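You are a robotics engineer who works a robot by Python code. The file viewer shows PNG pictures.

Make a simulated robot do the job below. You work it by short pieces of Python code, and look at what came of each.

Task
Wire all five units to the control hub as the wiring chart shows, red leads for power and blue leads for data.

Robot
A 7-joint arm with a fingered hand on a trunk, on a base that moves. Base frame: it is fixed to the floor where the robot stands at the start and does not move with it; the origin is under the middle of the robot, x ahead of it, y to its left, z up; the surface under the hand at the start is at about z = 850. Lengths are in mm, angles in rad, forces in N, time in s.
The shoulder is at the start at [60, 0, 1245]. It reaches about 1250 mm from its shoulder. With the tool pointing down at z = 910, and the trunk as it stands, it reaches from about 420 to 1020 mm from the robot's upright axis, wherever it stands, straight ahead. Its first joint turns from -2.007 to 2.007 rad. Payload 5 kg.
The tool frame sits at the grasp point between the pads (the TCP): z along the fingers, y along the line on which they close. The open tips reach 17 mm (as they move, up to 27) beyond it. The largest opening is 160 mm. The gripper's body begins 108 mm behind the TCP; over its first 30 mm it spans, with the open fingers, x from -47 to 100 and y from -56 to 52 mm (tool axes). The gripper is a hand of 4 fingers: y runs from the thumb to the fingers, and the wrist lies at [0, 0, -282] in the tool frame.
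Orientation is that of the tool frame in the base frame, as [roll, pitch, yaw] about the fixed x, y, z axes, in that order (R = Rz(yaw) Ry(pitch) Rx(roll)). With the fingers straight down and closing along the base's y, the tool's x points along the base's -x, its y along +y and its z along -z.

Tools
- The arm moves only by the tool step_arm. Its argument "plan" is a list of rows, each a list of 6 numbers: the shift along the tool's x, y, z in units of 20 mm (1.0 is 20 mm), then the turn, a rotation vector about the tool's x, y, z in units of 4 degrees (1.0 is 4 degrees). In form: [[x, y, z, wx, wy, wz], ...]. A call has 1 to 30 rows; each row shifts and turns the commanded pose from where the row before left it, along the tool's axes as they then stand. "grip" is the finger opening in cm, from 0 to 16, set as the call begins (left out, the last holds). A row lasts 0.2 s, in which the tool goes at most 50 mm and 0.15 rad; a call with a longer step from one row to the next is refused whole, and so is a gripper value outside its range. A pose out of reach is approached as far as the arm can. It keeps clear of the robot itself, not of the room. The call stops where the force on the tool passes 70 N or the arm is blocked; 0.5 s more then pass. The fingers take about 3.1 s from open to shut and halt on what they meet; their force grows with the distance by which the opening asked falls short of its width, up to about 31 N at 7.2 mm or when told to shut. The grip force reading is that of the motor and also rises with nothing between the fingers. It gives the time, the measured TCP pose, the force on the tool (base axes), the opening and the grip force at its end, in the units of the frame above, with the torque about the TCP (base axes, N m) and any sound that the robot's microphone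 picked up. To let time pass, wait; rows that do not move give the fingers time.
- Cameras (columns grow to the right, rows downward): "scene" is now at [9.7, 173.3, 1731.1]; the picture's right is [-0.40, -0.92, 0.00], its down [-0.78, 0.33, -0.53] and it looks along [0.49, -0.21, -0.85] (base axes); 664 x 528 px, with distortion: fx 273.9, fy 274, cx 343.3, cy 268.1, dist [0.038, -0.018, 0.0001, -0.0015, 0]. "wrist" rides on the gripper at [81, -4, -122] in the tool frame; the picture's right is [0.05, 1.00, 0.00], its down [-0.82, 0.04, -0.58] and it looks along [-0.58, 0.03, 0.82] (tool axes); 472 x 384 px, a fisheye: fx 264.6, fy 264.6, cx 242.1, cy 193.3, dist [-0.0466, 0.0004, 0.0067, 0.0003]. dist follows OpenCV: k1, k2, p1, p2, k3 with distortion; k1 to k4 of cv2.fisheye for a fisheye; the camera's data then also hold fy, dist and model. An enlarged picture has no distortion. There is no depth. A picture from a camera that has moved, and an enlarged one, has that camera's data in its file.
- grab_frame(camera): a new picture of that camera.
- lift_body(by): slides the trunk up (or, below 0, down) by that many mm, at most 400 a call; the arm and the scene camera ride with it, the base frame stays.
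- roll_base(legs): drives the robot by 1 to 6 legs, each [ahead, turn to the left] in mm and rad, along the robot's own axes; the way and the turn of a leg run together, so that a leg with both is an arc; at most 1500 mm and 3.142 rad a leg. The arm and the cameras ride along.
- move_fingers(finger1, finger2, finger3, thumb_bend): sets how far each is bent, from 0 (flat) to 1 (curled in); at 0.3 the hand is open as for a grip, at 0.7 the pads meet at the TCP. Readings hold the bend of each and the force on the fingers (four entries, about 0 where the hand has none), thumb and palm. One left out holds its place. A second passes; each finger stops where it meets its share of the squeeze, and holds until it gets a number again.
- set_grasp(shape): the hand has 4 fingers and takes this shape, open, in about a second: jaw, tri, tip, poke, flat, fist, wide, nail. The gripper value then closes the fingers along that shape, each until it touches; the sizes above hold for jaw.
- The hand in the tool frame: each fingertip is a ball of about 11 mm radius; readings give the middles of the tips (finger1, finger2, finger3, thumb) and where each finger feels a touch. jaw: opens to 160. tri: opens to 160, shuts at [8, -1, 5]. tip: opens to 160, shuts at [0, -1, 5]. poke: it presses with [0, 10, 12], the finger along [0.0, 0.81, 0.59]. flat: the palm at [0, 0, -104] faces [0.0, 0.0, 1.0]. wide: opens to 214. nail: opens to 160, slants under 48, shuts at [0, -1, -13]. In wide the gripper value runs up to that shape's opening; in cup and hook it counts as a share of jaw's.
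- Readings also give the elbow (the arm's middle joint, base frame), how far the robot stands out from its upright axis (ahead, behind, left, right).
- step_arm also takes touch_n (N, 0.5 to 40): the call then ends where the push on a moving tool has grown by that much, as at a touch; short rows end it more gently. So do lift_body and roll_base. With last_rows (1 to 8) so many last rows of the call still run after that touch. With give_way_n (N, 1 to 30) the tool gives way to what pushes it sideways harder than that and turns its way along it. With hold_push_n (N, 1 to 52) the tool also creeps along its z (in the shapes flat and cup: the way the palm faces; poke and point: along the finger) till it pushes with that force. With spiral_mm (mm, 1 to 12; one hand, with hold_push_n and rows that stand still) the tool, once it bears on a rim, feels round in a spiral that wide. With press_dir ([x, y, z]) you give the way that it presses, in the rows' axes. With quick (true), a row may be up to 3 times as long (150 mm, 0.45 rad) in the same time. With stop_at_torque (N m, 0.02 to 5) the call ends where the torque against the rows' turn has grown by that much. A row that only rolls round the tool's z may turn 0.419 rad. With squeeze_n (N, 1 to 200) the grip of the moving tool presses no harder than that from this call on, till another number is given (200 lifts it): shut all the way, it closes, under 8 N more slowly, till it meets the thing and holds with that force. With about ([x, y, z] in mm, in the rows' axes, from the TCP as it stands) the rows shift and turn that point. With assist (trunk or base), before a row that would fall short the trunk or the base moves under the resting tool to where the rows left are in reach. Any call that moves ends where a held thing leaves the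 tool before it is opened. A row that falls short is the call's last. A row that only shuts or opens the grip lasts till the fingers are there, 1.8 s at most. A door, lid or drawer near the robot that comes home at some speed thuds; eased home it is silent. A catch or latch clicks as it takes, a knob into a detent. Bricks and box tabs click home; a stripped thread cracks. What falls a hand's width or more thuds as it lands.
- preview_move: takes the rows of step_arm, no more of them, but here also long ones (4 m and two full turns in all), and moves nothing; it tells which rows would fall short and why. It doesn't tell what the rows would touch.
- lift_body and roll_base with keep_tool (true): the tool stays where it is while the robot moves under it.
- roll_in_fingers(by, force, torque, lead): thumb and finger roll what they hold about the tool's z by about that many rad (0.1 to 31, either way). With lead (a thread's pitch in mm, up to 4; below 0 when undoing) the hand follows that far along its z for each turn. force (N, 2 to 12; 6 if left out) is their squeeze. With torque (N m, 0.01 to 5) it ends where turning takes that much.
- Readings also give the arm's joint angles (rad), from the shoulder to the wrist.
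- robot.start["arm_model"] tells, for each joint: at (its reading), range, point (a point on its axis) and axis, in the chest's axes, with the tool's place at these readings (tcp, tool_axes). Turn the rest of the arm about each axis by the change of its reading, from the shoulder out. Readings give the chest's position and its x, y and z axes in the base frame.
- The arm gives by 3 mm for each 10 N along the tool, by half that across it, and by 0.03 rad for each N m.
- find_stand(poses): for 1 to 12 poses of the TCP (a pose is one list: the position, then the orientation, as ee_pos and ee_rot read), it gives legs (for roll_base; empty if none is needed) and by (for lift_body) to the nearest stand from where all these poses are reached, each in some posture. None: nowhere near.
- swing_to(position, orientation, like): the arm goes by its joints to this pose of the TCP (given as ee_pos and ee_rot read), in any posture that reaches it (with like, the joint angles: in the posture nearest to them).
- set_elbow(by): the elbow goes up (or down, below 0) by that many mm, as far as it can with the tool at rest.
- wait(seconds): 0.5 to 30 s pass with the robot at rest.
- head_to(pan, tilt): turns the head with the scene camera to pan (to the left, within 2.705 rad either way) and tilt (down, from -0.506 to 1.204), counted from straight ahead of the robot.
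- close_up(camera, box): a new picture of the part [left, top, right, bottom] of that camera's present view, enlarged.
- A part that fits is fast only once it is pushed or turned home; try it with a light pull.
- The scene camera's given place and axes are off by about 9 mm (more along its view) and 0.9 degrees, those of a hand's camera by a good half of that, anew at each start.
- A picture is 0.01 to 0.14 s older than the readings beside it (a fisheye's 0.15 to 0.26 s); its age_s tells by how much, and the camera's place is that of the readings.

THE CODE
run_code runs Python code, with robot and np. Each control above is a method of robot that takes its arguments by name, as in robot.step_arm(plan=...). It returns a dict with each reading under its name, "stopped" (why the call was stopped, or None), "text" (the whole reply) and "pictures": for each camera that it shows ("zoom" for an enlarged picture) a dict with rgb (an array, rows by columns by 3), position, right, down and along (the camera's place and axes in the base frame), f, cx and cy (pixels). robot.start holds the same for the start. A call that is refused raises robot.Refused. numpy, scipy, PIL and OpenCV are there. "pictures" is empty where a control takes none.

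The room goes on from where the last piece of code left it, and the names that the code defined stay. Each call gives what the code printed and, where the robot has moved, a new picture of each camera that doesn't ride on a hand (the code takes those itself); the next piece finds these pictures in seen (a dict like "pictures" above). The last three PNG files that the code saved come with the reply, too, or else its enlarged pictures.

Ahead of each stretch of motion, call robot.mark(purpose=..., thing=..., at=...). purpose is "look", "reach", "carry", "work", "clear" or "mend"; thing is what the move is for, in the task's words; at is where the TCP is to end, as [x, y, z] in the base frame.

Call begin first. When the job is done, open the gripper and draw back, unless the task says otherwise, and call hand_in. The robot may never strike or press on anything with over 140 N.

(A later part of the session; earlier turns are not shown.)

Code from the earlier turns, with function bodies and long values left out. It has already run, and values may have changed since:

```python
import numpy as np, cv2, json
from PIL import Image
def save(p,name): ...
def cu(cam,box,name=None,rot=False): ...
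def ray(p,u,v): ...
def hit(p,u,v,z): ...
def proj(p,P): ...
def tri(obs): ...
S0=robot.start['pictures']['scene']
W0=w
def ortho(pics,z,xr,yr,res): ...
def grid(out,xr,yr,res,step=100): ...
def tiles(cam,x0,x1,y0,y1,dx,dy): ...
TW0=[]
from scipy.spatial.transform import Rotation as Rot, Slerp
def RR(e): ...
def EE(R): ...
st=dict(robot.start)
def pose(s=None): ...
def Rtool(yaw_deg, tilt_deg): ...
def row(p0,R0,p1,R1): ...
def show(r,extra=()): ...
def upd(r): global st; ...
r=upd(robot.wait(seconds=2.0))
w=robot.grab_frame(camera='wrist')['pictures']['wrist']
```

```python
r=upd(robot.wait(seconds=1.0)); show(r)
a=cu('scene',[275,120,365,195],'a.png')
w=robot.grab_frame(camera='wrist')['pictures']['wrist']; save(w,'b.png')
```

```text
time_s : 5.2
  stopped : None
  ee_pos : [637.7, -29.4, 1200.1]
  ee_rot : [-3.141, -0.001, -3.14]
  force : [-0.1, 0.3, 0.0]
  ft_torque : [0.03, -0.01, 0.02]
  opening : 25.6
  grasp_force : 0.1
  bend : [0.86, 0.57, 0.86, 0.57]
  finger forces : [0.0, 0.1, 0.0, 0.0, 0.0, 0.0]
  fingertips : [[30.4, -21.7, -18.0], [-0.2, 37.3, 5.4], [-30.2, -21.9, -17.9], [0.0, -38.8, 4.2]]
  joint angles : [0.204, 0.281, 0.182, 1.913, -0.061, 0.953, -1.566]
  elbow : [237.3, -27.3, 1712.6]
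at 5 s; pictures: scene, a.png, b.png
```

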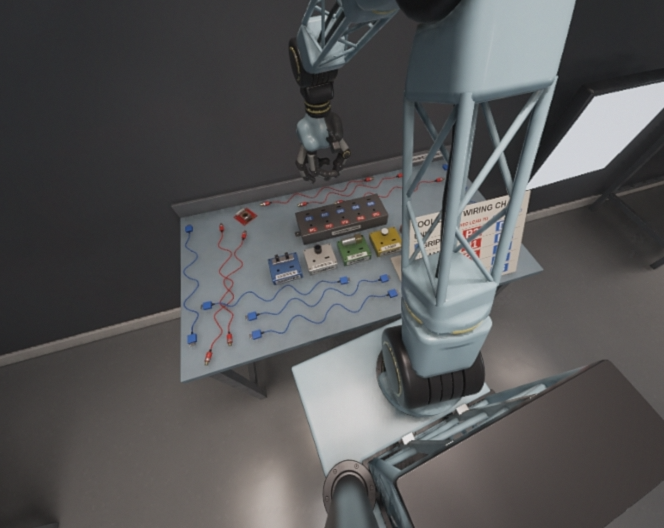

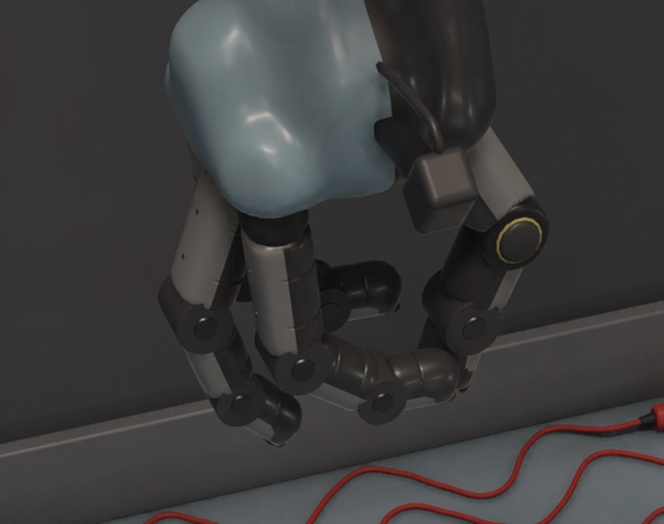

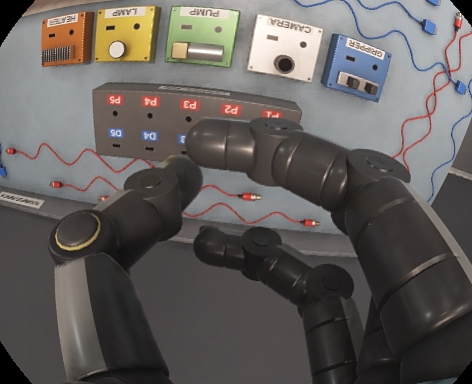

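```python
from scipy.interpolate import CubicSpline
cmd=list(pose())
def plan_path(wps,start=None,vmax=42,wmax=0.125,nmin=3):
    """smooth path through waypoints [(p,R),...] -> list of poses, one per row"""
    p0,R0=start or cmd
    Ps=[np.array(p0,float)]+[np.array(p,float) for p,_ in wps]; Rs=[R0]+[R for _,R in wps]
    d=[max(np.linalg.norm(Ps[i+1]-Ps[i])/vmax,Rot.from_matrix(Rs[i].T@Rs[i+1]).magnitude()/wmax,1e-3) for i in range(len(wps))]
    s=np.concatenate([[0],np.cumsum(d)]); N=600; ss=np.linspace(0,s[-1],N)
    P=np.stack([np.interp(ss,s,np.array(Ps)[:,k]) for k in range(3)],1)
    Q=Slerp(s,Rot.from_matrix(np.array(Rs)))(np.clip(ss,0,s[-1])).as_quat()
    for i in range(1,N):
        if Q[i]@Q[i-1]<0: Q[i]=-Q[i]
    if len(wps)>1:
        k=max(1,int(N*min(0.45*min(d),1.5)/s[-1]))
        def sm(A):
            B=np.concatenate([2*A[0]-A[k:0:-1],A,2*A[-1]-A[-2:-k-2:-1]]); c=np.cumsum(np.vstack([np.zeros(A.shape[1]),B]),0)
            return (c[2*k+1:]-c[:-2*k-1])/(2*k+1)
        P=sm(P);Q=sm(Q)
    n=max(nmin,int(np.ceil(s[-1]+1.4)))
    wt=np.ones(n)
    if n>=5: wt[0]=wt[-1]=0.45; wt[1]=wt[-2]=0.85
    elif n>=3: wt[0]=wt[-1]=0.6
    f=np.cumsum(wt)/wt.sum()*(N-1); out=[]
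    for x in f:
        i=min(int(x),N-2); t=x-i
        q=Q[i]*(1-t)+Q[i+1]*t
        out.append((P[i]*(1-t)+P[i+1]*t,Rot.from_quat(q/np.linalg.norm(q)).as_matrix()))
    out[-1]=(Ps[-1],Rs[-1])
    return out
def to_rows(path,start=None):
    p,R=start or cmd; rows=[]
    for p1,R1 in path:
        rows.append([float(x) for x in row(p,R,p1,R1)]); p,R=p1,R1
    return rows
def perr():
    p,R=pose(); return p-cmd[0], np.degrees(Rot.from_matrix(R@cmd[1].T).as_rotvec())
def brief(r):
    print('t',r['time_s'],'stop',r['stopped'],'pos',r['ee_pos'],'F',r.get('mean force',r['force']),'T',r['ft_torque'],'q',r['joint angles'])
    print('   bend',r['bend'],'ff',r['finger forces'],'tips',r['fingertips'][1],r['fingertips'][3],'err',*perr())
    for l in r['text'].split('\n'):
        if l.split(':')[0] not in ('time_s','ee_pos','ee_rot','force','mean force','ft_torque','opening','grasp_force','shape','bend','finger forces','fingertips','joint angles','elbow','trunk travel left (down, up)','robot x, y, heading','stands out','chest position','chest axes','head pan, tilt'): print('   >>',l)
def check(wps,**kw):
    rows=to_rows(plan_path(wps,**kw))
    if len(rows)>30:
        path=plan_path(wps,**kw); idx=np.unique(np.linspace(0,len(path)-1,30).round().astype(int)); rows=to_rows([path[i] for i in idx])
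    t=robot.preview_move(plan=rows)['text']; return t.split('\n')[0]
def go(wps,vmax=42,wmax=0.125,nmin=3,chk=True,quiet=False,**kw):
    global cmd
    if chk:
        t=check(wps,vmax=vmax,wmax=wmax,nmin=nmin)
        if not t.startswith('every row'): raise Exception(t)
    path=plan_path(wps,vmax=vmax,wmax=wmax,nmin=nmin)
    nch=int(np.ceil(len(path)/30)); per=int(np.ceil(len(path)/nch))
    for i in range(0,len(path),per):
        part=path[i:i+per]
        r=upd(robot.step_arm(plan=to_rows(part),**kw))
        if r['stopped']:
            cmd=list(pose()); brief(r); return r
        cmd=list(part[-1])
    if not quiet: brief(r)
    return r
def wr(name=None):
    p=robot.grab_frame(camera='wrist')['pictures']['wrist']
    if name: save(p,name)
    return p
def camtool(p):
    P,R=pose(); return R.T@(p['position']-P), R.T@np.stack([p['right'],p['down'],p['along']],1)
print(camtool(w))
POSE0=pose()
wps=[(np.array([480,520,965.]),Rtool(177,50))]
print(check(wps))
r=upd(robot.move_fingers(finger1=0))
r=go(wps)
print(r['fingertips'],r['elbow'],r['chest position'])
w=wr('b.png'); print(camtool(w))
a=cu('scene',[400,180,540,290],'a.png')
```

```text
(array([  82.43,   -3.74, -122.32]), array([[ 0.05, -0.81, -0.58],
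       [ 1.  ,  0.04,  0.03],
       [-0.  , -0.58,  0.82]]))
every row is in reach
t 10.6 stop None pos [482.7, 520.7, 965.4] F [-0.3, -0.1, 0.2] T [-0.02, 0.02, 0.0] q [-0.435, 1.121, 0.421, 1.288, 0.213, 1.424, -0.864]
   bend [0.0, 0.57, 1.0, 0.57] ff [0.0, 0.1, 0.0, 0.0, 0.0, 0.0] tips [-0.2, 37.3, 5.4] [0.0, -38.8, 4.2] err [2.7 0.7 0.4] [ 0.04 -0.38 -0.03]
   >> joints allow a turn about the tool's z of: [4.363, -2.967]
[[30.6, 126.3, -17.2], [-0.2, 37.3, 5.4], [-29.9, -24.8, -52.7], [0.0, -38.8, 4.2]] [476.9, 213.1, 1425.7] [0.5, 0.7, 1245.6]
(array([  82.15,   -4.53, -120.28]), array([[ 0.05, -0.82, -0.57],
       [ 1.  ,  0.04,  0.03],
       [-0.  , -0.58,  0.82]]))
at 11 s; pictures: scene, b.png, a.png
```

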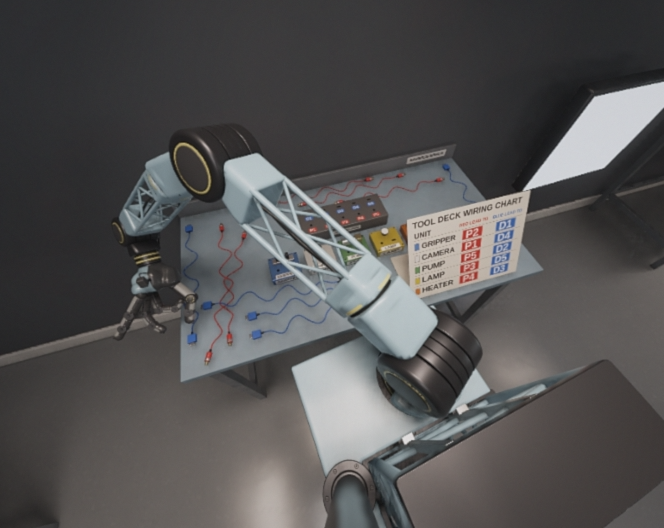

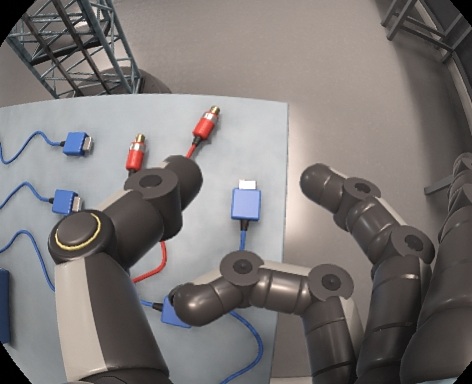

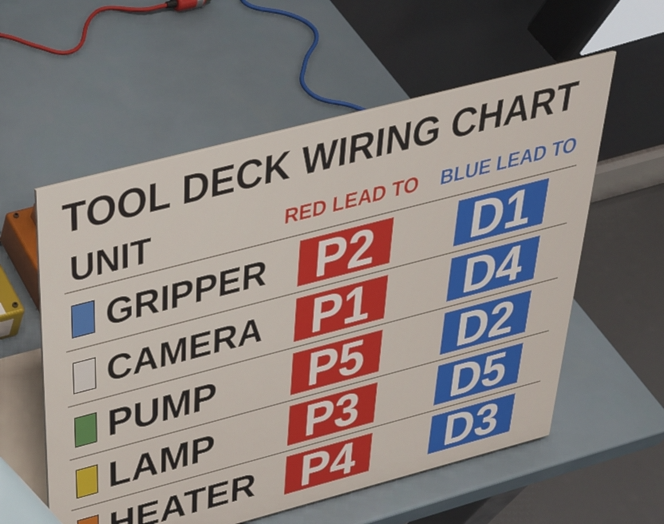

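```python
r=robot.grab_frame(camera='wrist'); print(r.keys()); W1=r['pictures']['wrist']; print(camtool(W1)[0])
POSE1=pose()
a=cu('wrist',[210,165,285,240],'a.png'); b=cu('wrist',[150,130,350,330],'b.png')
c=cu('scene',[95,255,215,355],'c.png')
TW1=[cu('wrist',bx) for bx in ([40,110,160,230],[130,90,240,200],[140,260,240,360])]
tips1=np.array(st['fingertips'])
P,R=pose()
for t in tips1: print(proj(W1,P+R@t),proj(b,P+R@t))
TS1=tiles('scene',360,555,130,310,98,90)
S1=seen['scene']; print(S1['position'],S0['position'])
```

```text
dict_keys(['stopped', 'text', 'taken', 'pictures'])
[  82.15   -4.53 -120.28]
[[454.05 173.57]] [[781.93  88.47]]
[[306.25 187.56]] [[343.96 129.71]]
[[189.   299.48]] [[100.7  368.66]]
[[175.09 183.  ]] [[ 78.72 120.43]]
[   9.6  173.6 1731. ] [   9.7  173.3 1731.1]
at 11 s; pictures: a.png, b.png, c.png
```

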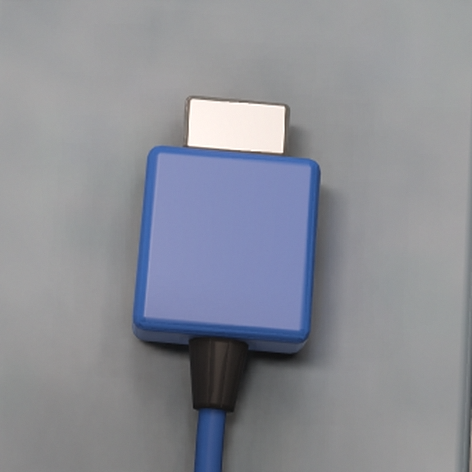

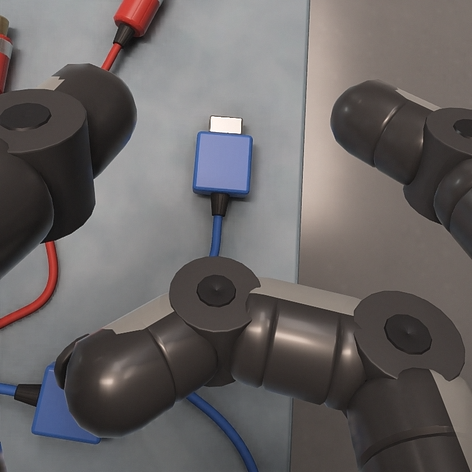

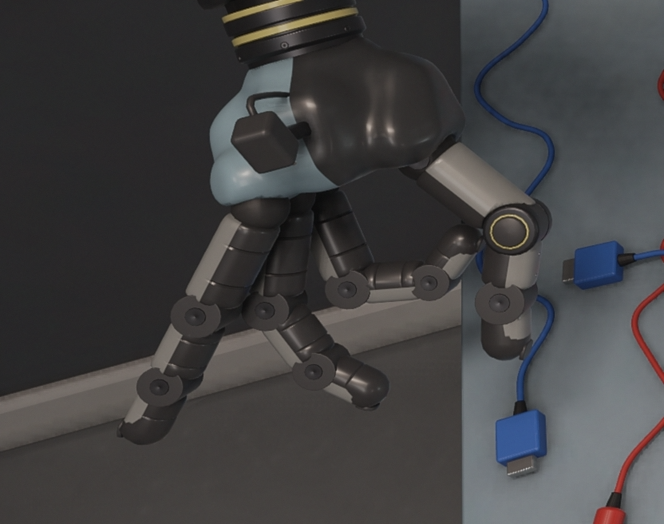

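```python
def sheet(ims,name,cols=3,sc=1.0):
    ims=[np.asarray(i['rgb'] if isinstance(i,dict) else i).astype(np.uint8) for i in ims]
    h=max(i.shape[0] for i in ims); w_=max(i.shape[1] for i in ims); rows=int(np.ceil(len(ims)/cols))
    o=np.zeros((rows*h,cols*w_,3),np.uint8)
    for k,i in enumerate(ims): o[(k//cols)*h:(k//cols)*h+i.shape[0],(k%cols)*w_:(k%cols)*w_+i.shape[1]]=i
    if sc!=1: o=cv2.resize(o,None,fx=sc,fy=sc,interpolation=cv2.INTER_CUBIC)
    Image.fromarray(o).save(name)
F2=cu('wrist',[285,145,365,225]);TH=cu('wrist',[140,135,220,215]);F3=cu('wrist',[160,265,240,345]);F1=cu('wrist',[410,130,472,200])
sheet([F2,TH,F3,F1],'a.png',2)
for p in (F2,TH,F3,F1): print(p['f'],p['cx'],p['cy'],p['rgb'].shape)
sheet(TW1,'b.png',3)
print(repr(camtool(W0)[1]))
np.set_printoptions(precision=4); print(camtool(W1)[1], W1['right'],W1['down'],W1['along']); np.set_printoptions(precision=2)
```

```text
1347.6 -221.1 283.3 (472, 472, 3)
1413.5 590.1 342.6 (472, 472, 3)
1148.3 454.8 -320.3 (472, 472, 3)
858.3 -648.4 374.3 (472, 472, 3)
array([[ 0.07, -0.09, -0.99],
       [ 0.99,  0.09,  0.06],
       [ 0.08, -0.99,  0.09]])
[[ 0.0502 -0.8169 -0.5745]
 [ 0.9987  0.0405  0.0295]
 [-0.0009 -0.5755  0.8179]] [0.0209 0.9989 0.0398] [ 0.9684 -0.0104 -0.2494] [-0.2488  0.0437 -0.9675]
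at 11 s; pictures: a.png, b.png
```

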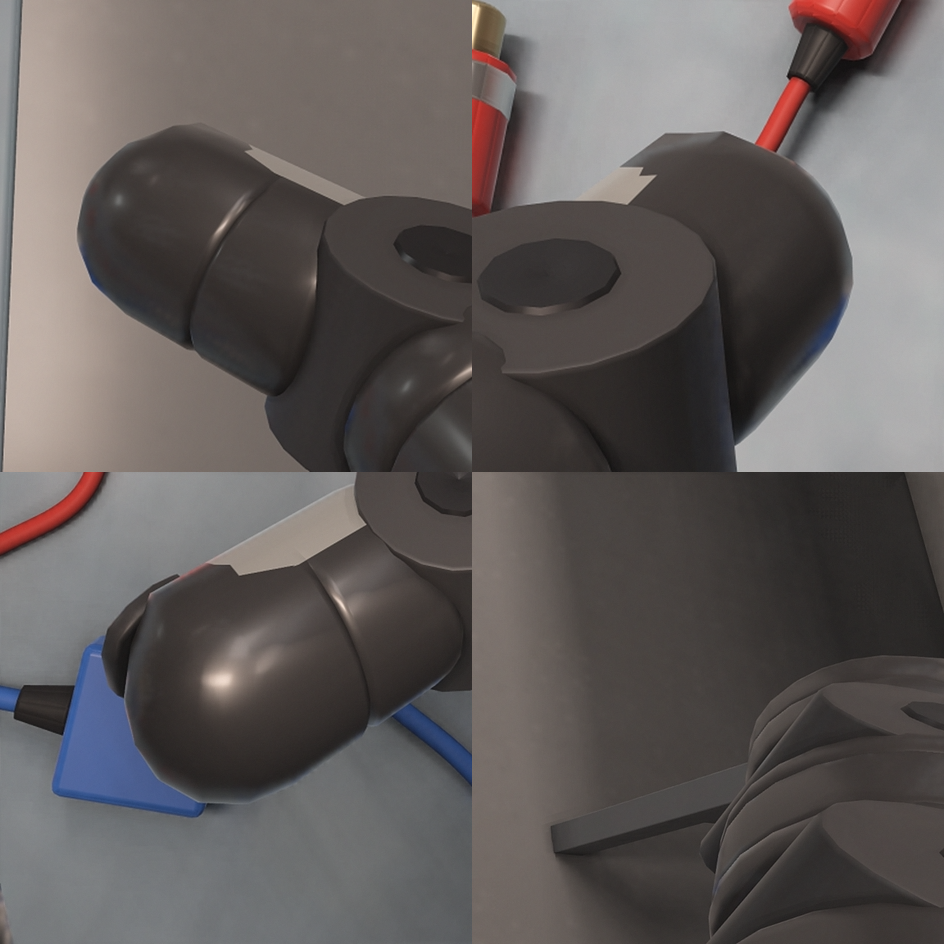

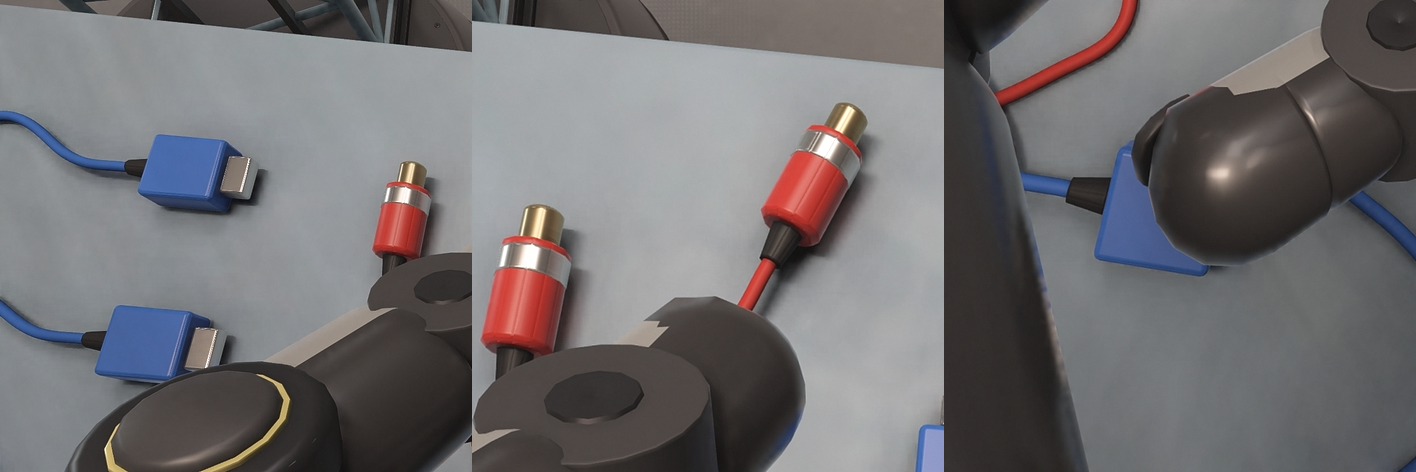

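```python
from scipy.optimize import least_squares
from scipy.ndimage import map_coordinates, gaussian_filter
AG=camtool(W1)[1]; u_,_,vt=np.linalg.svd(AG); AG=u_@vt
def crays(p,uv):
    uv=np.atleast_2d(np.array(uv,float)); d=np.stack([(uv[:,0]-p['cx'])/p['f'],(uv[:,1]-p['cy'])/p['f'],np.ones(len(uv))],1); return d/np.linalg.norm(d,axis=1)[:,None]
sil=[(F2,tips1[1],[(78,232),(92,180),(130,143),(165,128),(92,280),(110,300)]),
     (TH,tips1[3],[(285,143),(318,160),(358,202),(380,268),(376,303)]),
     (F3,tips1[2],[(125,228),(145,283),(200,326),(250,330),(133,163)])]
def res_sil(x,sil):
    A=AG@Rot.from_rotvec(x[3:6]).as_matrix(); o=x[:3]; out=[]
    for p,c,uv in sil:
        d=crays(p,uv)@A.T; v=np.array(c)-o
        out+=list(np.linalg.norm(np.cross(d,v),axis=1)-x[6])
    return np.array(out)
x0=np.array([81,-4,-122,0,0,0,11.])
f=least_squares(lambda x:np.concatenate([res_sil(x,sil)/0.2,(x[:3]-x0[:3])/5,x[3:6]/0.009,[(x[6]-11)/0.5]]),x0)
print(f.x[:3],np.degrees(f.x[3:6]),f.x[6],res_sil(f.x,sil))
XC=f.x
tips0=np.array(robot.start['fingertips'])
def silpts(p,c,x,n=72):
    A=AG@Rot.from_rotvec(x[3:6]).as_matrix(); v=A.T@(np.array(c)-x[:3]); D=np.linalg.norm(v); e=v/D
    e1=np.cross(e,[0,1,0]); e1/=np.linalg.norm(e1); e2=np.cross(e,e1); al=np.arcsin(x[6]/D); t=np.linspace(0,2*np.pi,n,endpoint=False)
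    d=e*np.cos(al)+np.sin(al)*(np.cos(t)[:,None]*e1+np.sin(t)[:,None]*e2)
    return np.stack([p['f']*d[:,0]/d[:,2]+p['cx'],p['f']*d[:,1]/d[:,2]+p['cy']],1)
def dots(im,uv,col=(0,255,0),r=1):
    for u,v in uv:
        if abs(u)<1e4 and abs(v)<1e4: cv2.circle(im,(int(round(u*8)),int(round(v*8))),r*8,col,-1,cv2.LINE_AA,3)
    return im
def img(p): return np.ascontiguousarray(np.asarray(p['rgb']).astype(np.uint8)).copy()
ims=[]
for p,c,_ in sil: ims.append(dots(img(p),silpts(p,c,XC)))
for k in (5,9,10,14):
    p=TW0[k]; im=img(p)
    for c in tips0: dots(im,silpts(p,c,XC))
    ims.append(im)
sheet(ims,'a.png',4)
```

```text
[  75.15   -9.77 -114.65] [ 0.04 -0.21  0.02] 11.451416760888815 [ 0.23  0.19 -0.11 -0.19 -0.01 -0.37  0.37 -0.06 -0.4   0.04  0.36  0.05  0.07  0.05 -0.08 -0.05]
at 11 s; pictures: a.png
```

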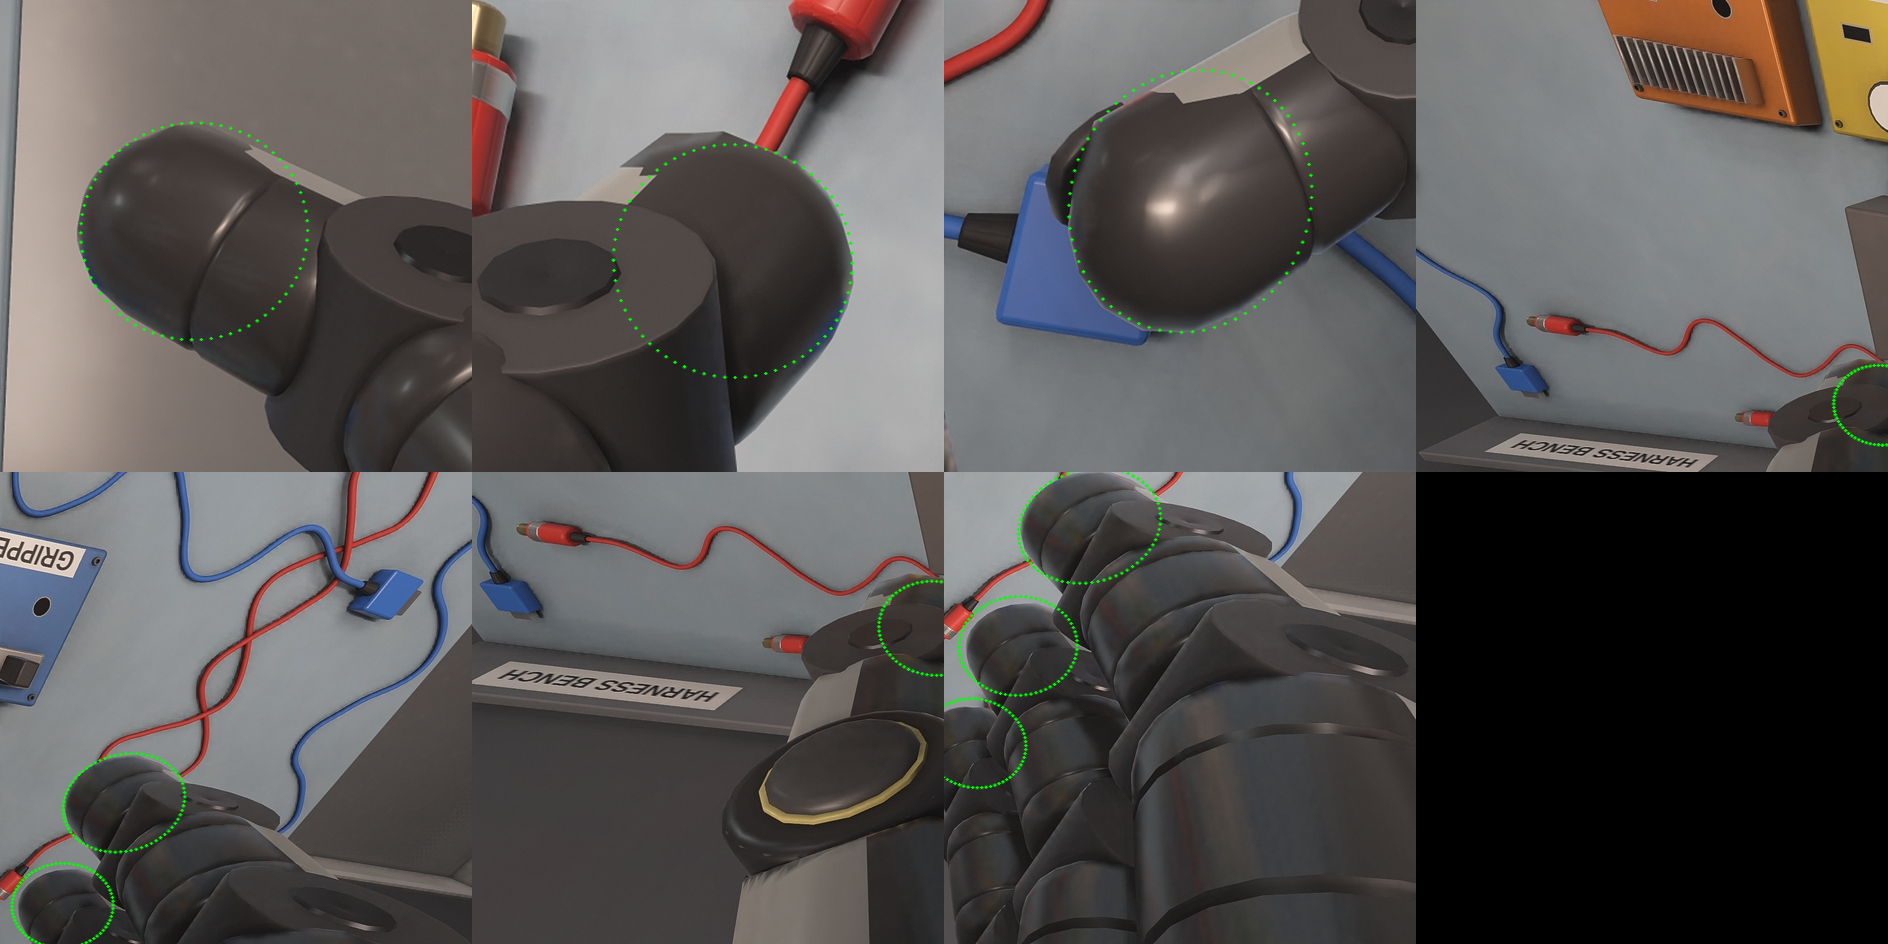

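```python
def edgepts(p,c,x,r,sel):
    xx=x.copy(); xx[6]=r; uv=silpts(p,c,xx,120); cen=uv.mean(0)
    g=gaussian_filter(np.asarray(p['rgb']).astype(float).mean(2),0.7); out=[]
    for q in uv:
        n=(q-cen); L=np.linalg.norm(n); n/=L; ang=np.degrees(np.arctan2(-n[1],n[0]))%360
        if not any(a0<=ang<=a1 for a0,a1 in sel): continue
        s=np.arange(-0.22*L,0.22*L,0.25); pts=q+s[:,None]*n
        if pts.min()<1 or pts.max()>470: continue
        v=map_coordinates(g,[pts[:,1],pts[:,0]],order=1); dv=np.gradient(v); k=np.argmax(dv)
        if dv[k]>1.5 and 3<k<len(s)-4: out.append(pts[k])
    return np.array(out)
spec=[(F2,tips1[1],0,[(110,225)]),(TH,tips1[3],1,[(0,65),(335,360)]),(F3,tips1[2],0,[(175,285)]),
      (TW0[9],tips0[0],0,[(80,200)]),(TW0[14],tips0[1],0,[(80,180)]),(TW0[14],tips0[2],0,[(80,130)]),(TW0[6],tips0[3],1,[(0,70)])]
x=np.concatenate([XC,[12.5]]); x[6]=11
for it in range(3):
    S=[(p,c,k,edgepts(p,c,x[:7],x[6+k],sel)) for p,c,k,sel in spec]; S=[s for s in S if len(s[3])]
    def rs(x):
        return np.concatenate([res_sil(np.r_[x[:6],x[6+k]],[(p,c,uv)]) for p,c,k,uv in S])
    f=least_squares(lambda x:np.concatenate([rs(x)/0.4,(x[:3]-x0[:3])/5,x[3:6]/0.009,[(x[6]-11)/0.5,(x[7]-12.5)/1]]),x,loss='soft_l1'); x=f.x
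    print(x[:3],np.degrees(x[3:6]),x[6:],rs(x).std(),[len(s[3]) for s in S])
SIL=S; XS=x.copy()
ims=[]
for p,c,k,uv in S: ims.append(dots(dots(img(p),silpts(p,c,np.r_[x[:6],x[6+k]])),uv,(255,0,0)))
sheet(ims,'a.png',4)
```

```text
[  71.81   -7.53 -115.81] [ 1.66 -0.59  0.11] [10.41 12.55] 0.4916554915473783 [39, 31, 35, 39, 33, 13, 24]
[  72.1    -7.24 -115.61] [ 1.52 -0.64  0.15] [10.32 12.72] 0.5058863130245733 [39, 31, 36, 39, 33, 14, 24]
[  71.93   -7.37 -115.56] [ 1.57 -0.58  0.15] [10.32 12.75] 0.5299352783754346 [39, 31, 36, 38, 33, 13, 24]
at 11 s; pictures: a.png
```

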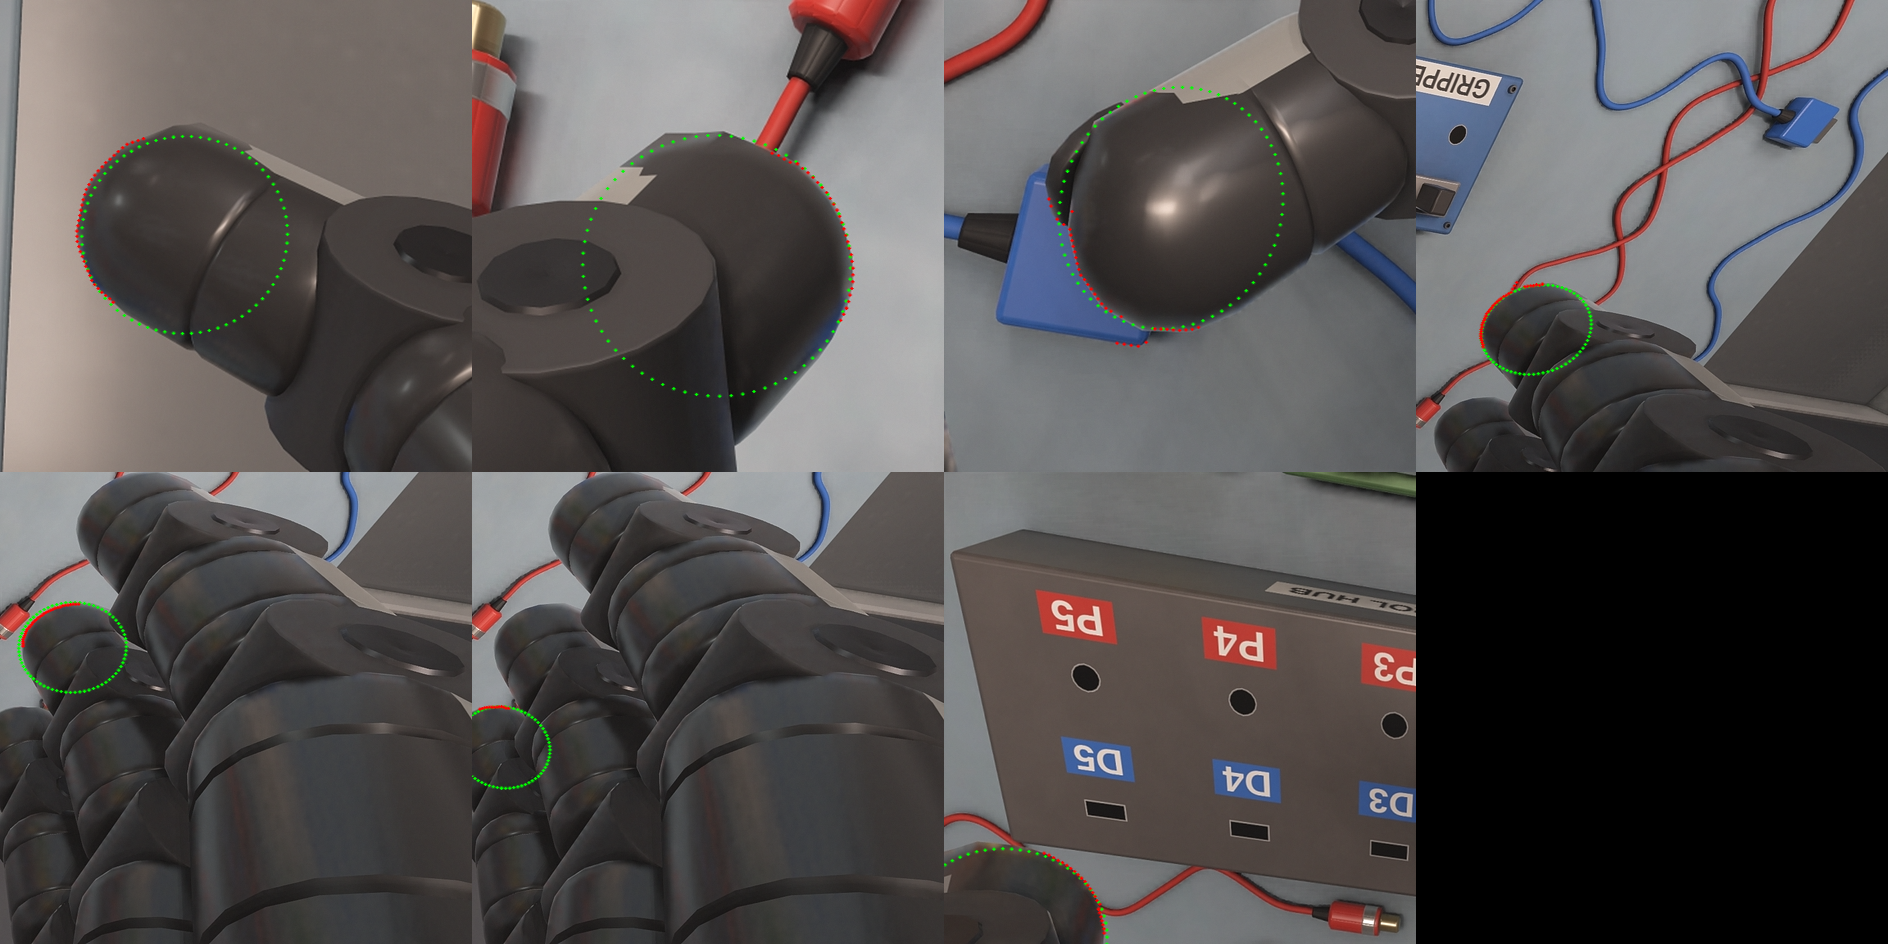

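```python
TG=np.array([81.,-4,-122])
CAL=np.r_[AG.T@(np.array([74.5,-9,-115.3])-TG),np.radians([0.4,-0.3,0.05])]
def cal(p,x=None):
    x=CAL if x is None else x
    A=np.stack([p['right'],p['down'],p['along']],1); u_,_,vt=np.linalg.svd(A); A=u_@vt
    q=dict(p); q['position']=np.array(p['position'])+A@x[:3]; B=A@Rot.from_rotvec(x[3:6]).as_matrix()
    q['right'],q['down'],q['along']=B[:,0],B[:,1],B[:,2]; return q
def orth1(p,c,z,half=40,res=0.2,yaw=0):
    """view from above on the plane z; image up = direction yaw"""
    n=int(2*half/res); g=(np.arange(n)-(n-1)/2)*res; U,V=np.meshgrid(g,g)
    cy,sy=np.cos(np.radians(yaw)),np.sin(np.radians(yaw))
    X=c[0]-V*cy+U*sy; Y=c[1]-V*sy-U*cy
    uv=proj(p,np.stack([X.ravel(),Y.ravel(),np.full(X.size,z)],1)).astype(np.float32)
    return cv2.remap(img(p),uv[:,0].reshape(n,n),uv[:,1].reshape(n,n),cv2.INTER_CUBIC)
A1=a
for nm,x in (('given',np.zeros(6)),('cal',CAL)):
    p=cal(A1,x); C=np.array([hit(p,*uv,861) for uv in [(149,146),(321,160),(310,342),(132,328)]]); print(nm,C.mean(0),[round(np.linalg.norm(C[i]-C[(i+1)%4]),2) for i in range(4)],np.degrees(np.arctan2(*(C[0]+C[1]-C[2]-C[3])[[1,0]])))
ims=[]
for p in (TW0[4],TW1[0],TW1[1]):
    for x in (np.zeros(6),CAL): ims.append(orth1(cal(p,x),(430,420),861,half=140,res=0.6))
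sheet(ims,'a.png',2)
```

```text
given [468.29 529.   861.  ] [np.float64(26.93), np.float64(28.7), np.float64(27.07), np.float64(28.71)] 174.2588992334213
cal [467.39 522.26 861.  ] [np.float64(25.95), np.float64(27.67), np.float64(26.06), np.float64(27.7)] 174.28751747224106
at 11 s; pictures: a.png
```

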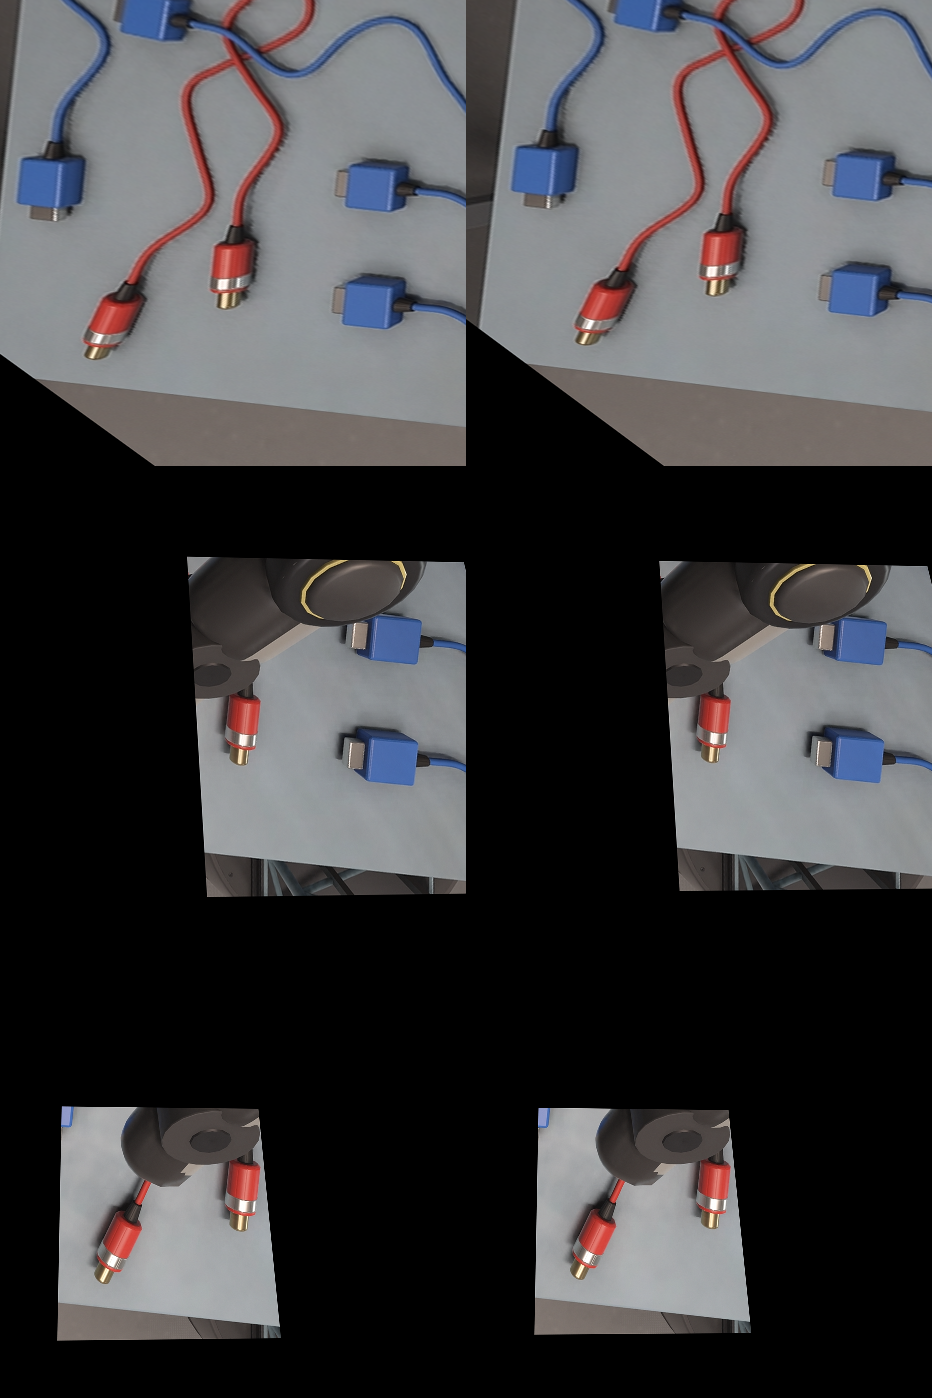

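```python
def toolcam(p,x=None):
    x=CAL if x is None else x
    q=dict(p); q['position']=TG+AG@x[:3]; B=AG@Rot.from_rotvec(x[3:6]).as_matrix(); q['right'],q['down'],q['along']=B[:,0],B[:,1],B[:,2]; return q
def hitx(p,u,v,x):
    o,d=ray(p,u,v); return o+d*(x-o[0])/d[0]
q=toolcam(W1)
print('f3 dip',hitx(q,243,267,-18),'pip',hitx(q,331,282,-18))
print('f2 dip',hitx(q,362,188,12),'pip',hitx(q,414,242,12))
print('th ip',hitx(q,151,181,14),'mcp',hitx(q,79,228,16))
P,R=pose()
# scene view of the joints (x planes in the tool frame)
def hit_tool(p,u,v,x):
    o,d=ray(p,u,v); o=R.T@(o-P); d=R.T@d; return o+d*(x-o[0])/d[0]
for n,uv,x in [('f1 tip',(145,423),30),('f1 dip',(159,386),42),('f1 pip',(196,316),42),('f1 mcp',(262,205),30),('f2 tip',(367,386),0),('f2 dip',(313,371),12),('f2 pip',(266,310),12),('f3 tip',(461,243),-30),('f3 dip',(429,283),-18),('f3 pip',(348,288),-18),('th tip',(505,338),0),('th ip',(499,302),14),('th mcp',(509,231),16),('th base',(440,160),0),('cam',(262,142),90)]:
    print(n,hit_tool(c if False else cs if 'cs' in dir() else cu('scene',[95,255,215,355]),*uv,x))
```

```text
f3 dip [-18.    -4.52 -39.62] pip [-18.    35.05 -48.81]
f2 dip [ 12.    51.93 -16.45] pip [ 12.    63.02 -54.62]
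th ip [ 14.   -46.52 -21.25] mcp [ 16.   -65.07 -56.79]
f1 tip [ 30.   112.98  -6.49]
f1 dip [ 42.    93.55 -24.76]
f1 pip [ 42.    65.38 -53.85]
f1 mcp [ 30.    23.11 -98.25]
f2 tip [ 0.   23.04 15.81]
f2 dip [12.   39.4  -3.32]
f2 pip [ 12.    49.08 -42.63]
f3 tip [-30.   -37.01 -41.91]
f3 dip [-18.   -18.33 -26.76]
f3 pip [-18.    21.22 -37.41]
th tip [  0.   -51.41  13.31]
th ip [ 14.   -60.29  -9.64]
th mcp [ 16.   -78.71 -46.11]
th base [  0.   -53.4  -92.98]
cam [  90.    -15.23 -131.02]
at 11 s; pictures: 104_zoom.png, 105_zoom.png, 106_zoom.png
```

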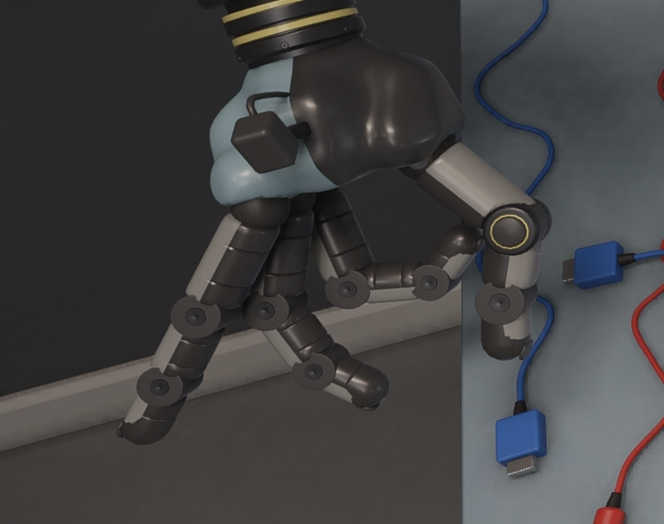

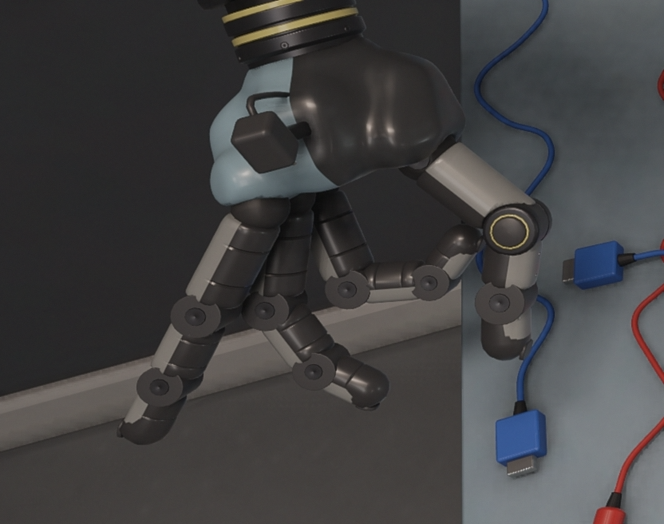

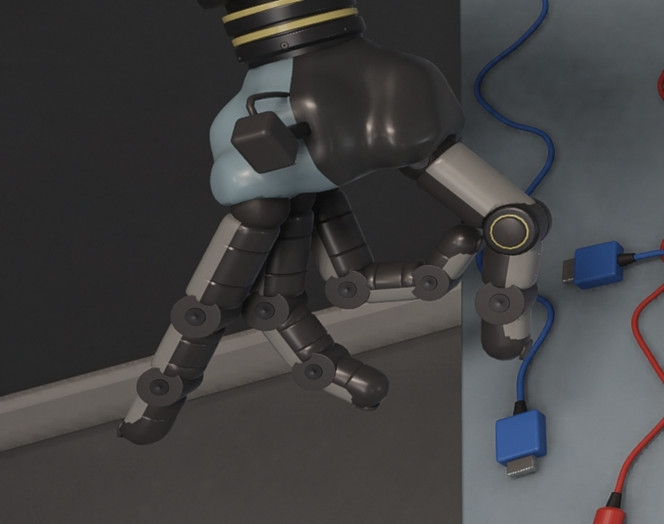

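```python
def U(yaw): return np.array([np.cos(np.radians(yaw)),np.sin(np.radians(yaw)),0])
UP=np.array([0,0,1.])
G=np.array([0,0.2,4.8])
LOG=[]
def snap(tag):
    p=wr(); LOG.append(dict(tag=tag,w=p,pose=pose(),cmd=(cmd[0].copy(),cmd[1].copy()),tips=np.array(st['fingertips']))); return p
def zoom_at(P,half=40,cam='wrist',base=None):
    base=base or (cal(wr()) if cam=='wrist' else seen['scene'])
    u,v=proj(base,P)[0]; W,H=(472,384) if cam=='wrist' else (664,528)
    hx=half if cam=='wrist' else half*664/524
    x0_=int(np.clip(u-hx,0,W-2*hx)); y0_=int(np.clip(v-half,0,H-2*half))
    return cu(cam,[x0_,y0_,int(x0_+2*hx),int(y0_+2*half)])
yaw=174.3; c=np.array([467.4,522.3,862.5]); gp=c-4.5*U(yaw); Rg=Rtool(yaw,50); Pg=gp-Rg@G
r=go([(Pg+12*UP,Rg)],vmax=30)
w=snap('pre B1n'); print(camtool(w)[0])
A2=zoom_at(c,45); B2=cu('wrist',[150,110,350,310]); C2=zoom_at(c,28,'scene')
sheet([A2,B2,C2],'a.png',3)
```

```text
t 11.9 stop None pos [477.2, 520.6, 877.2] F [0.4, 0.5, -0.2] T [0.0, -0.03, 0.01] q [-0.443, 1.241, 0.396, 1.258, 0.223, 1.335, -0.894]
   bend [0.0, 0.57, 1.0, 0.57] ff [0.1, 0.0, 0.0, 0.0, 0.1, 0.1] tips [-0.2, 37.3, 5.4] [0.0, -38.8, 4.2] err [ 1.68 -0.69 -0.39] [0.08 0.18 0.15]
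   >> joints allow a turn about the tool's z of: [4.363, -2.793]
[  81.64   -3.31 -122.75]
at 12 s; pictures: scene, a.png
```

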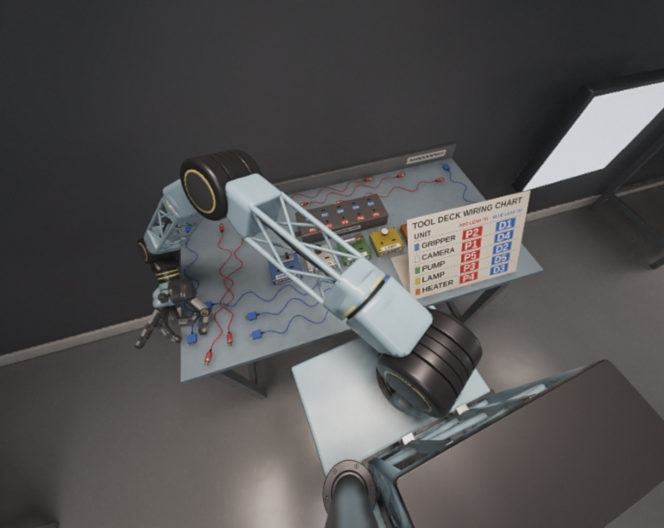

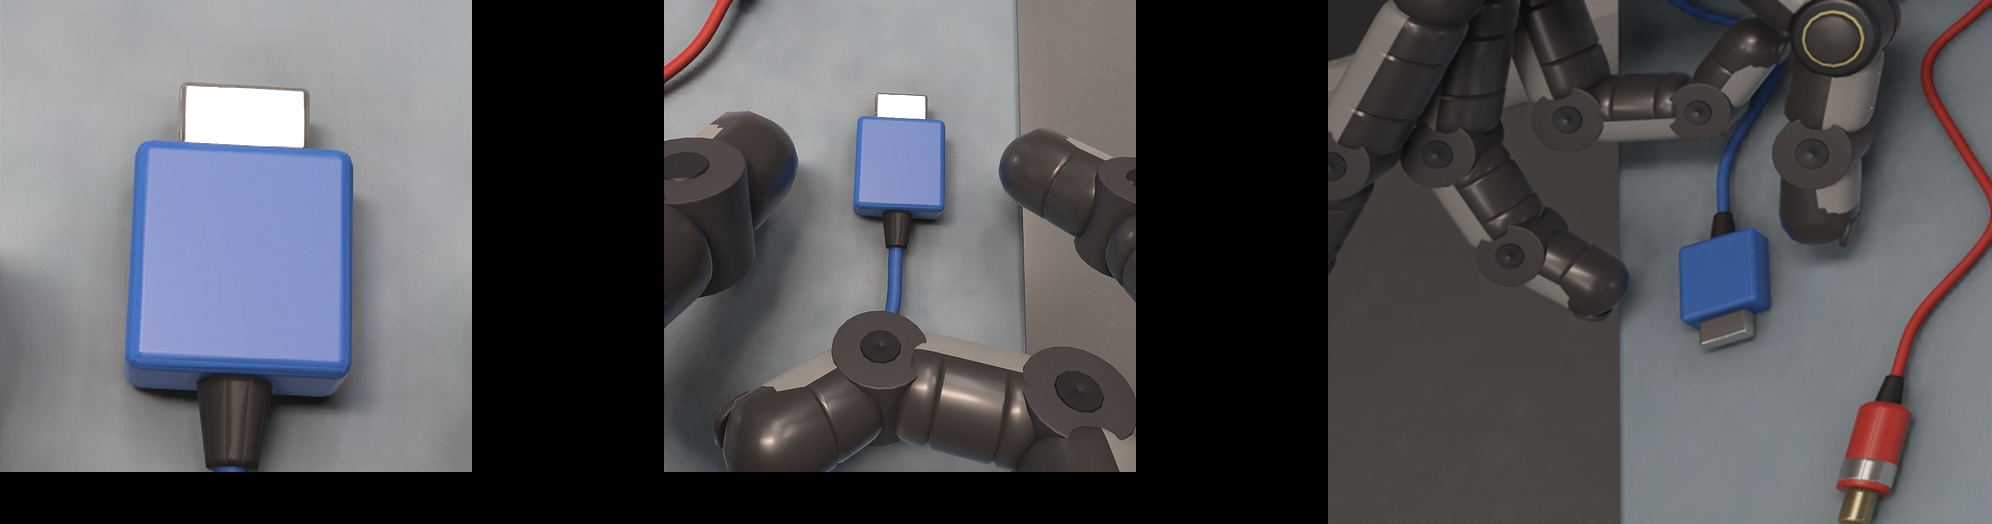

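```python
from scipy.spatial import ConvexHull
def sph(n=60):
    i=np.arange(n)+.5; ph=np.arccos(1-2*i/n); th=np.pi*(1+5**.5)*i
    return np.vstack([np.stack([np.cos(th)*np.sin(ph),np.sin(th)*np.sin(ph),np.cos(ph)],1),np.eye(3),-np.eye(3)])
SP=sph(250)
# plug frame: x toward the tip, y across, z up when lying; origin at the body's middle
def rbox(L,W,T,r,cx=0):
    return SP*r+np.where(SP>=0,1,-1)*(np.array([L,W,T])/2-r)+[cx,0,0]
def rbox(L,W,T,r,cx=0):
    h=np.array([L,W,T])/2-r; out=[]
    for s in np.array(np.meshgrid([-1,1],[-1,1],[-1,1])).reshape(3,-1).T:
        k=SP[((SP*s)>=0).all(1)]; out.append(k*r+s*h)
    return np.vstack(out)+[cx,0,0]
def rcyl(L,D,r,cx=0):
    t=np.linspace(0,2*np.pi,40,endpoint=False); out=[]
    for s in (-1,1):
        for a in np.radians([0,30,60,90]):
            rr=D/2-r+r*np.cos(a); out.append(np.stack([np.full(40,s*(L/2-r+r*np.sin(a))+cx),rr*np.cos(t),rr*np.sin(t)],1))
    return np.vstack(out)
def hull(p,Pw):
    uv=proj(p,Pw); return uv[ConvexHull(uv).vertices]
def sdist(H,q):
    E=np.roll(H,-1,0)-H; n=np.stack([E[:,1],-E[:,0]],1); n/=np.linalg.norm(n,axis=1)[:,None]+1e-12
    return ((q[:,None,:]-H[None])*n[None]).sum(2).max(1)
def hsamp(H,n=140):
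    E=np.roll(H,-1,0)-H; l=np.linalg.norm(E,axis=1); s=np.concatenate([[0],np.cumsum(l)]); t=np.linspace(0,s[-1],n,endpoint=False)
    k=np.searchsorted(s,t,'right')-1; q=H[k]+E[k]*((t-s[k])/l[k])[:,None]; nn=np.stack([E[k,1],-E[k,0]],1)/l[k][:,None]; return q,nn
def chan(p,kind):
    key='_'+kind; im=np.asarray(p['rgb']).astype(float)
    if kind=='blue': c=(im[...,2]-im[...,0])/(im.sum(2)/3+25)
    elif kind=='red': c=(im[...,0]-(im[...,1]+im[...,2])/2)/(im.sum(2)/3+25)
    return gaussian_filter(c,0.8),gaussian_filter(im.mean(2),0.8),gaussian_filter(im,(0.8,0.8,0))
def find_edges(p,H,ch,rng,occ=(),thr=0.22,dark=0):
    c,g,im=ch; q,n=hsamp(H); out=[]; h,w_=c.shape
    s=np.arange(-rng-4,rng+4.01,0.5)
    for qi,ni in zip(q,n):
        if any(sdist(O,qi[None])[0]<3 for O in occ): continue
        pts=qi+s[:,None]*ni
        if pts.min()<0 or pts[:,0].max()>w_-1 or pts[:,1].max()>h-1: continue
        v=map_coordinates(c,[pts[:,1],pts[:,0]],order=1)
        k=np.where((v[:-1]>=thr)&(v[1:]<thr))[0]; k=k[(k>=8)&(k<len(s)-8)]
        if not len(k): continue
        k=k[np.argmin(abs(s[k]))]
        if map_coordinates(g,[pts[k+7:k+8,1],pts[k+7:k+8,0]],order=1)[0]<dark: continue
        col=np.stack([map_coordinates(im[...,j],[pts[k-7:k+8,1],pts[k-7:k+8,0]],order=1) for j in range(3)],1)
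        ref=col[-1]-col[2]; t=(col-col[2])@ref/(ref@ref+1e-9); j=np.where((t[:-1]<0.5)&(t[1:]>=0.5))[0]
        if not len(j): continue
        j=j[-1]; out.append(qi+ni*(s[k-7+j]+0.5*(0.5-t[j])/(t[j+1]-t[j])))
    return np.array(out).reshape(-1,2)
def Rz(d): return Rot.from_euler('z',d,degrees=True).as_matrix()
def drawH(im,H,col=(0,255,0)):
    cv2.polylines(im,[np.round(H*8).astype(np.int32)],True,col,1,cv2.LINE_AA,3); return im
views=[cal(A1),cal(A2)]; chs=[chan(p,'blue') for p in views]
x=np.array([467.4,522.3,174.3,28,26,12,1.5,0,0])
def mdl(x,i): return rbox(x[3],x[4],x[5],x[6])@Rz(x[2]).T+[x[0]+i*x[7],x[1]+i*x[8],850+x[5]/2]
for rng in (20,8,4):
    Es=[]
    for i,(p,ch) in enumerate(zip(views,chs)):
        boot=hull(p,rcyl(14,9,.5,-19)@Rz(x[2]).T+[x[0]+i*x[7],x[1]+i*x[8],856])
        Es.append(find_edges(p,hull(p,mdl(x,i)),ch,rng,[boot]))
    f=least_squares(lambda x:np.concatenate([sdist(hull(p,mdl(x,i)),E) for i,(p,E) in enumerate(zip(views,Es))]+[[(x[5]-12)*1]]),x,loss='soft_l1',f_scale=0.7); x=f.x
    print(x,f.fun.std(),[len(E) for E in Es])
sheet([dots(drawH(img(p),hull(p,mdl(x,i))),E,(255,0,0)) for i,(p,E) in enumerate(zip(views,Es))],'a.png',2,1.5)
p=views[1]
print([hit(p,*uv,858.5) for uv in [(180,83),(310,88)]],[hit(p,*uv,856) for uv in [(198,380),(271,382),(206,466),(257,467)]])
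```

```text
[467.09 522.23 174.02  28.86  26.28  11.35   2.26   1.54   0.92] 0.5855949240165921 [127, 127]
[467.11 522.23 174.01  28.87  26.28  11.49   2.38   1.55   0.91] 0.6920930903496753 [127, 128]
[467.09 522.23 174.01  28.89  26.29  11.4    2.35   1.55   0.92] 0.5666833173113406 [127, 126]
[array([445.36, 517.46, 858.5 ]), array([446.79, 533.39, 858.5 ])] [array([482.18, 517.3 , 856.  ]), array([482.91, 525.85, 856.  ]), array([492.38, 517.54, 856.  ]), array([492.85, 523.41, 856.  ])]
at 12 s; pictures: a.png
```

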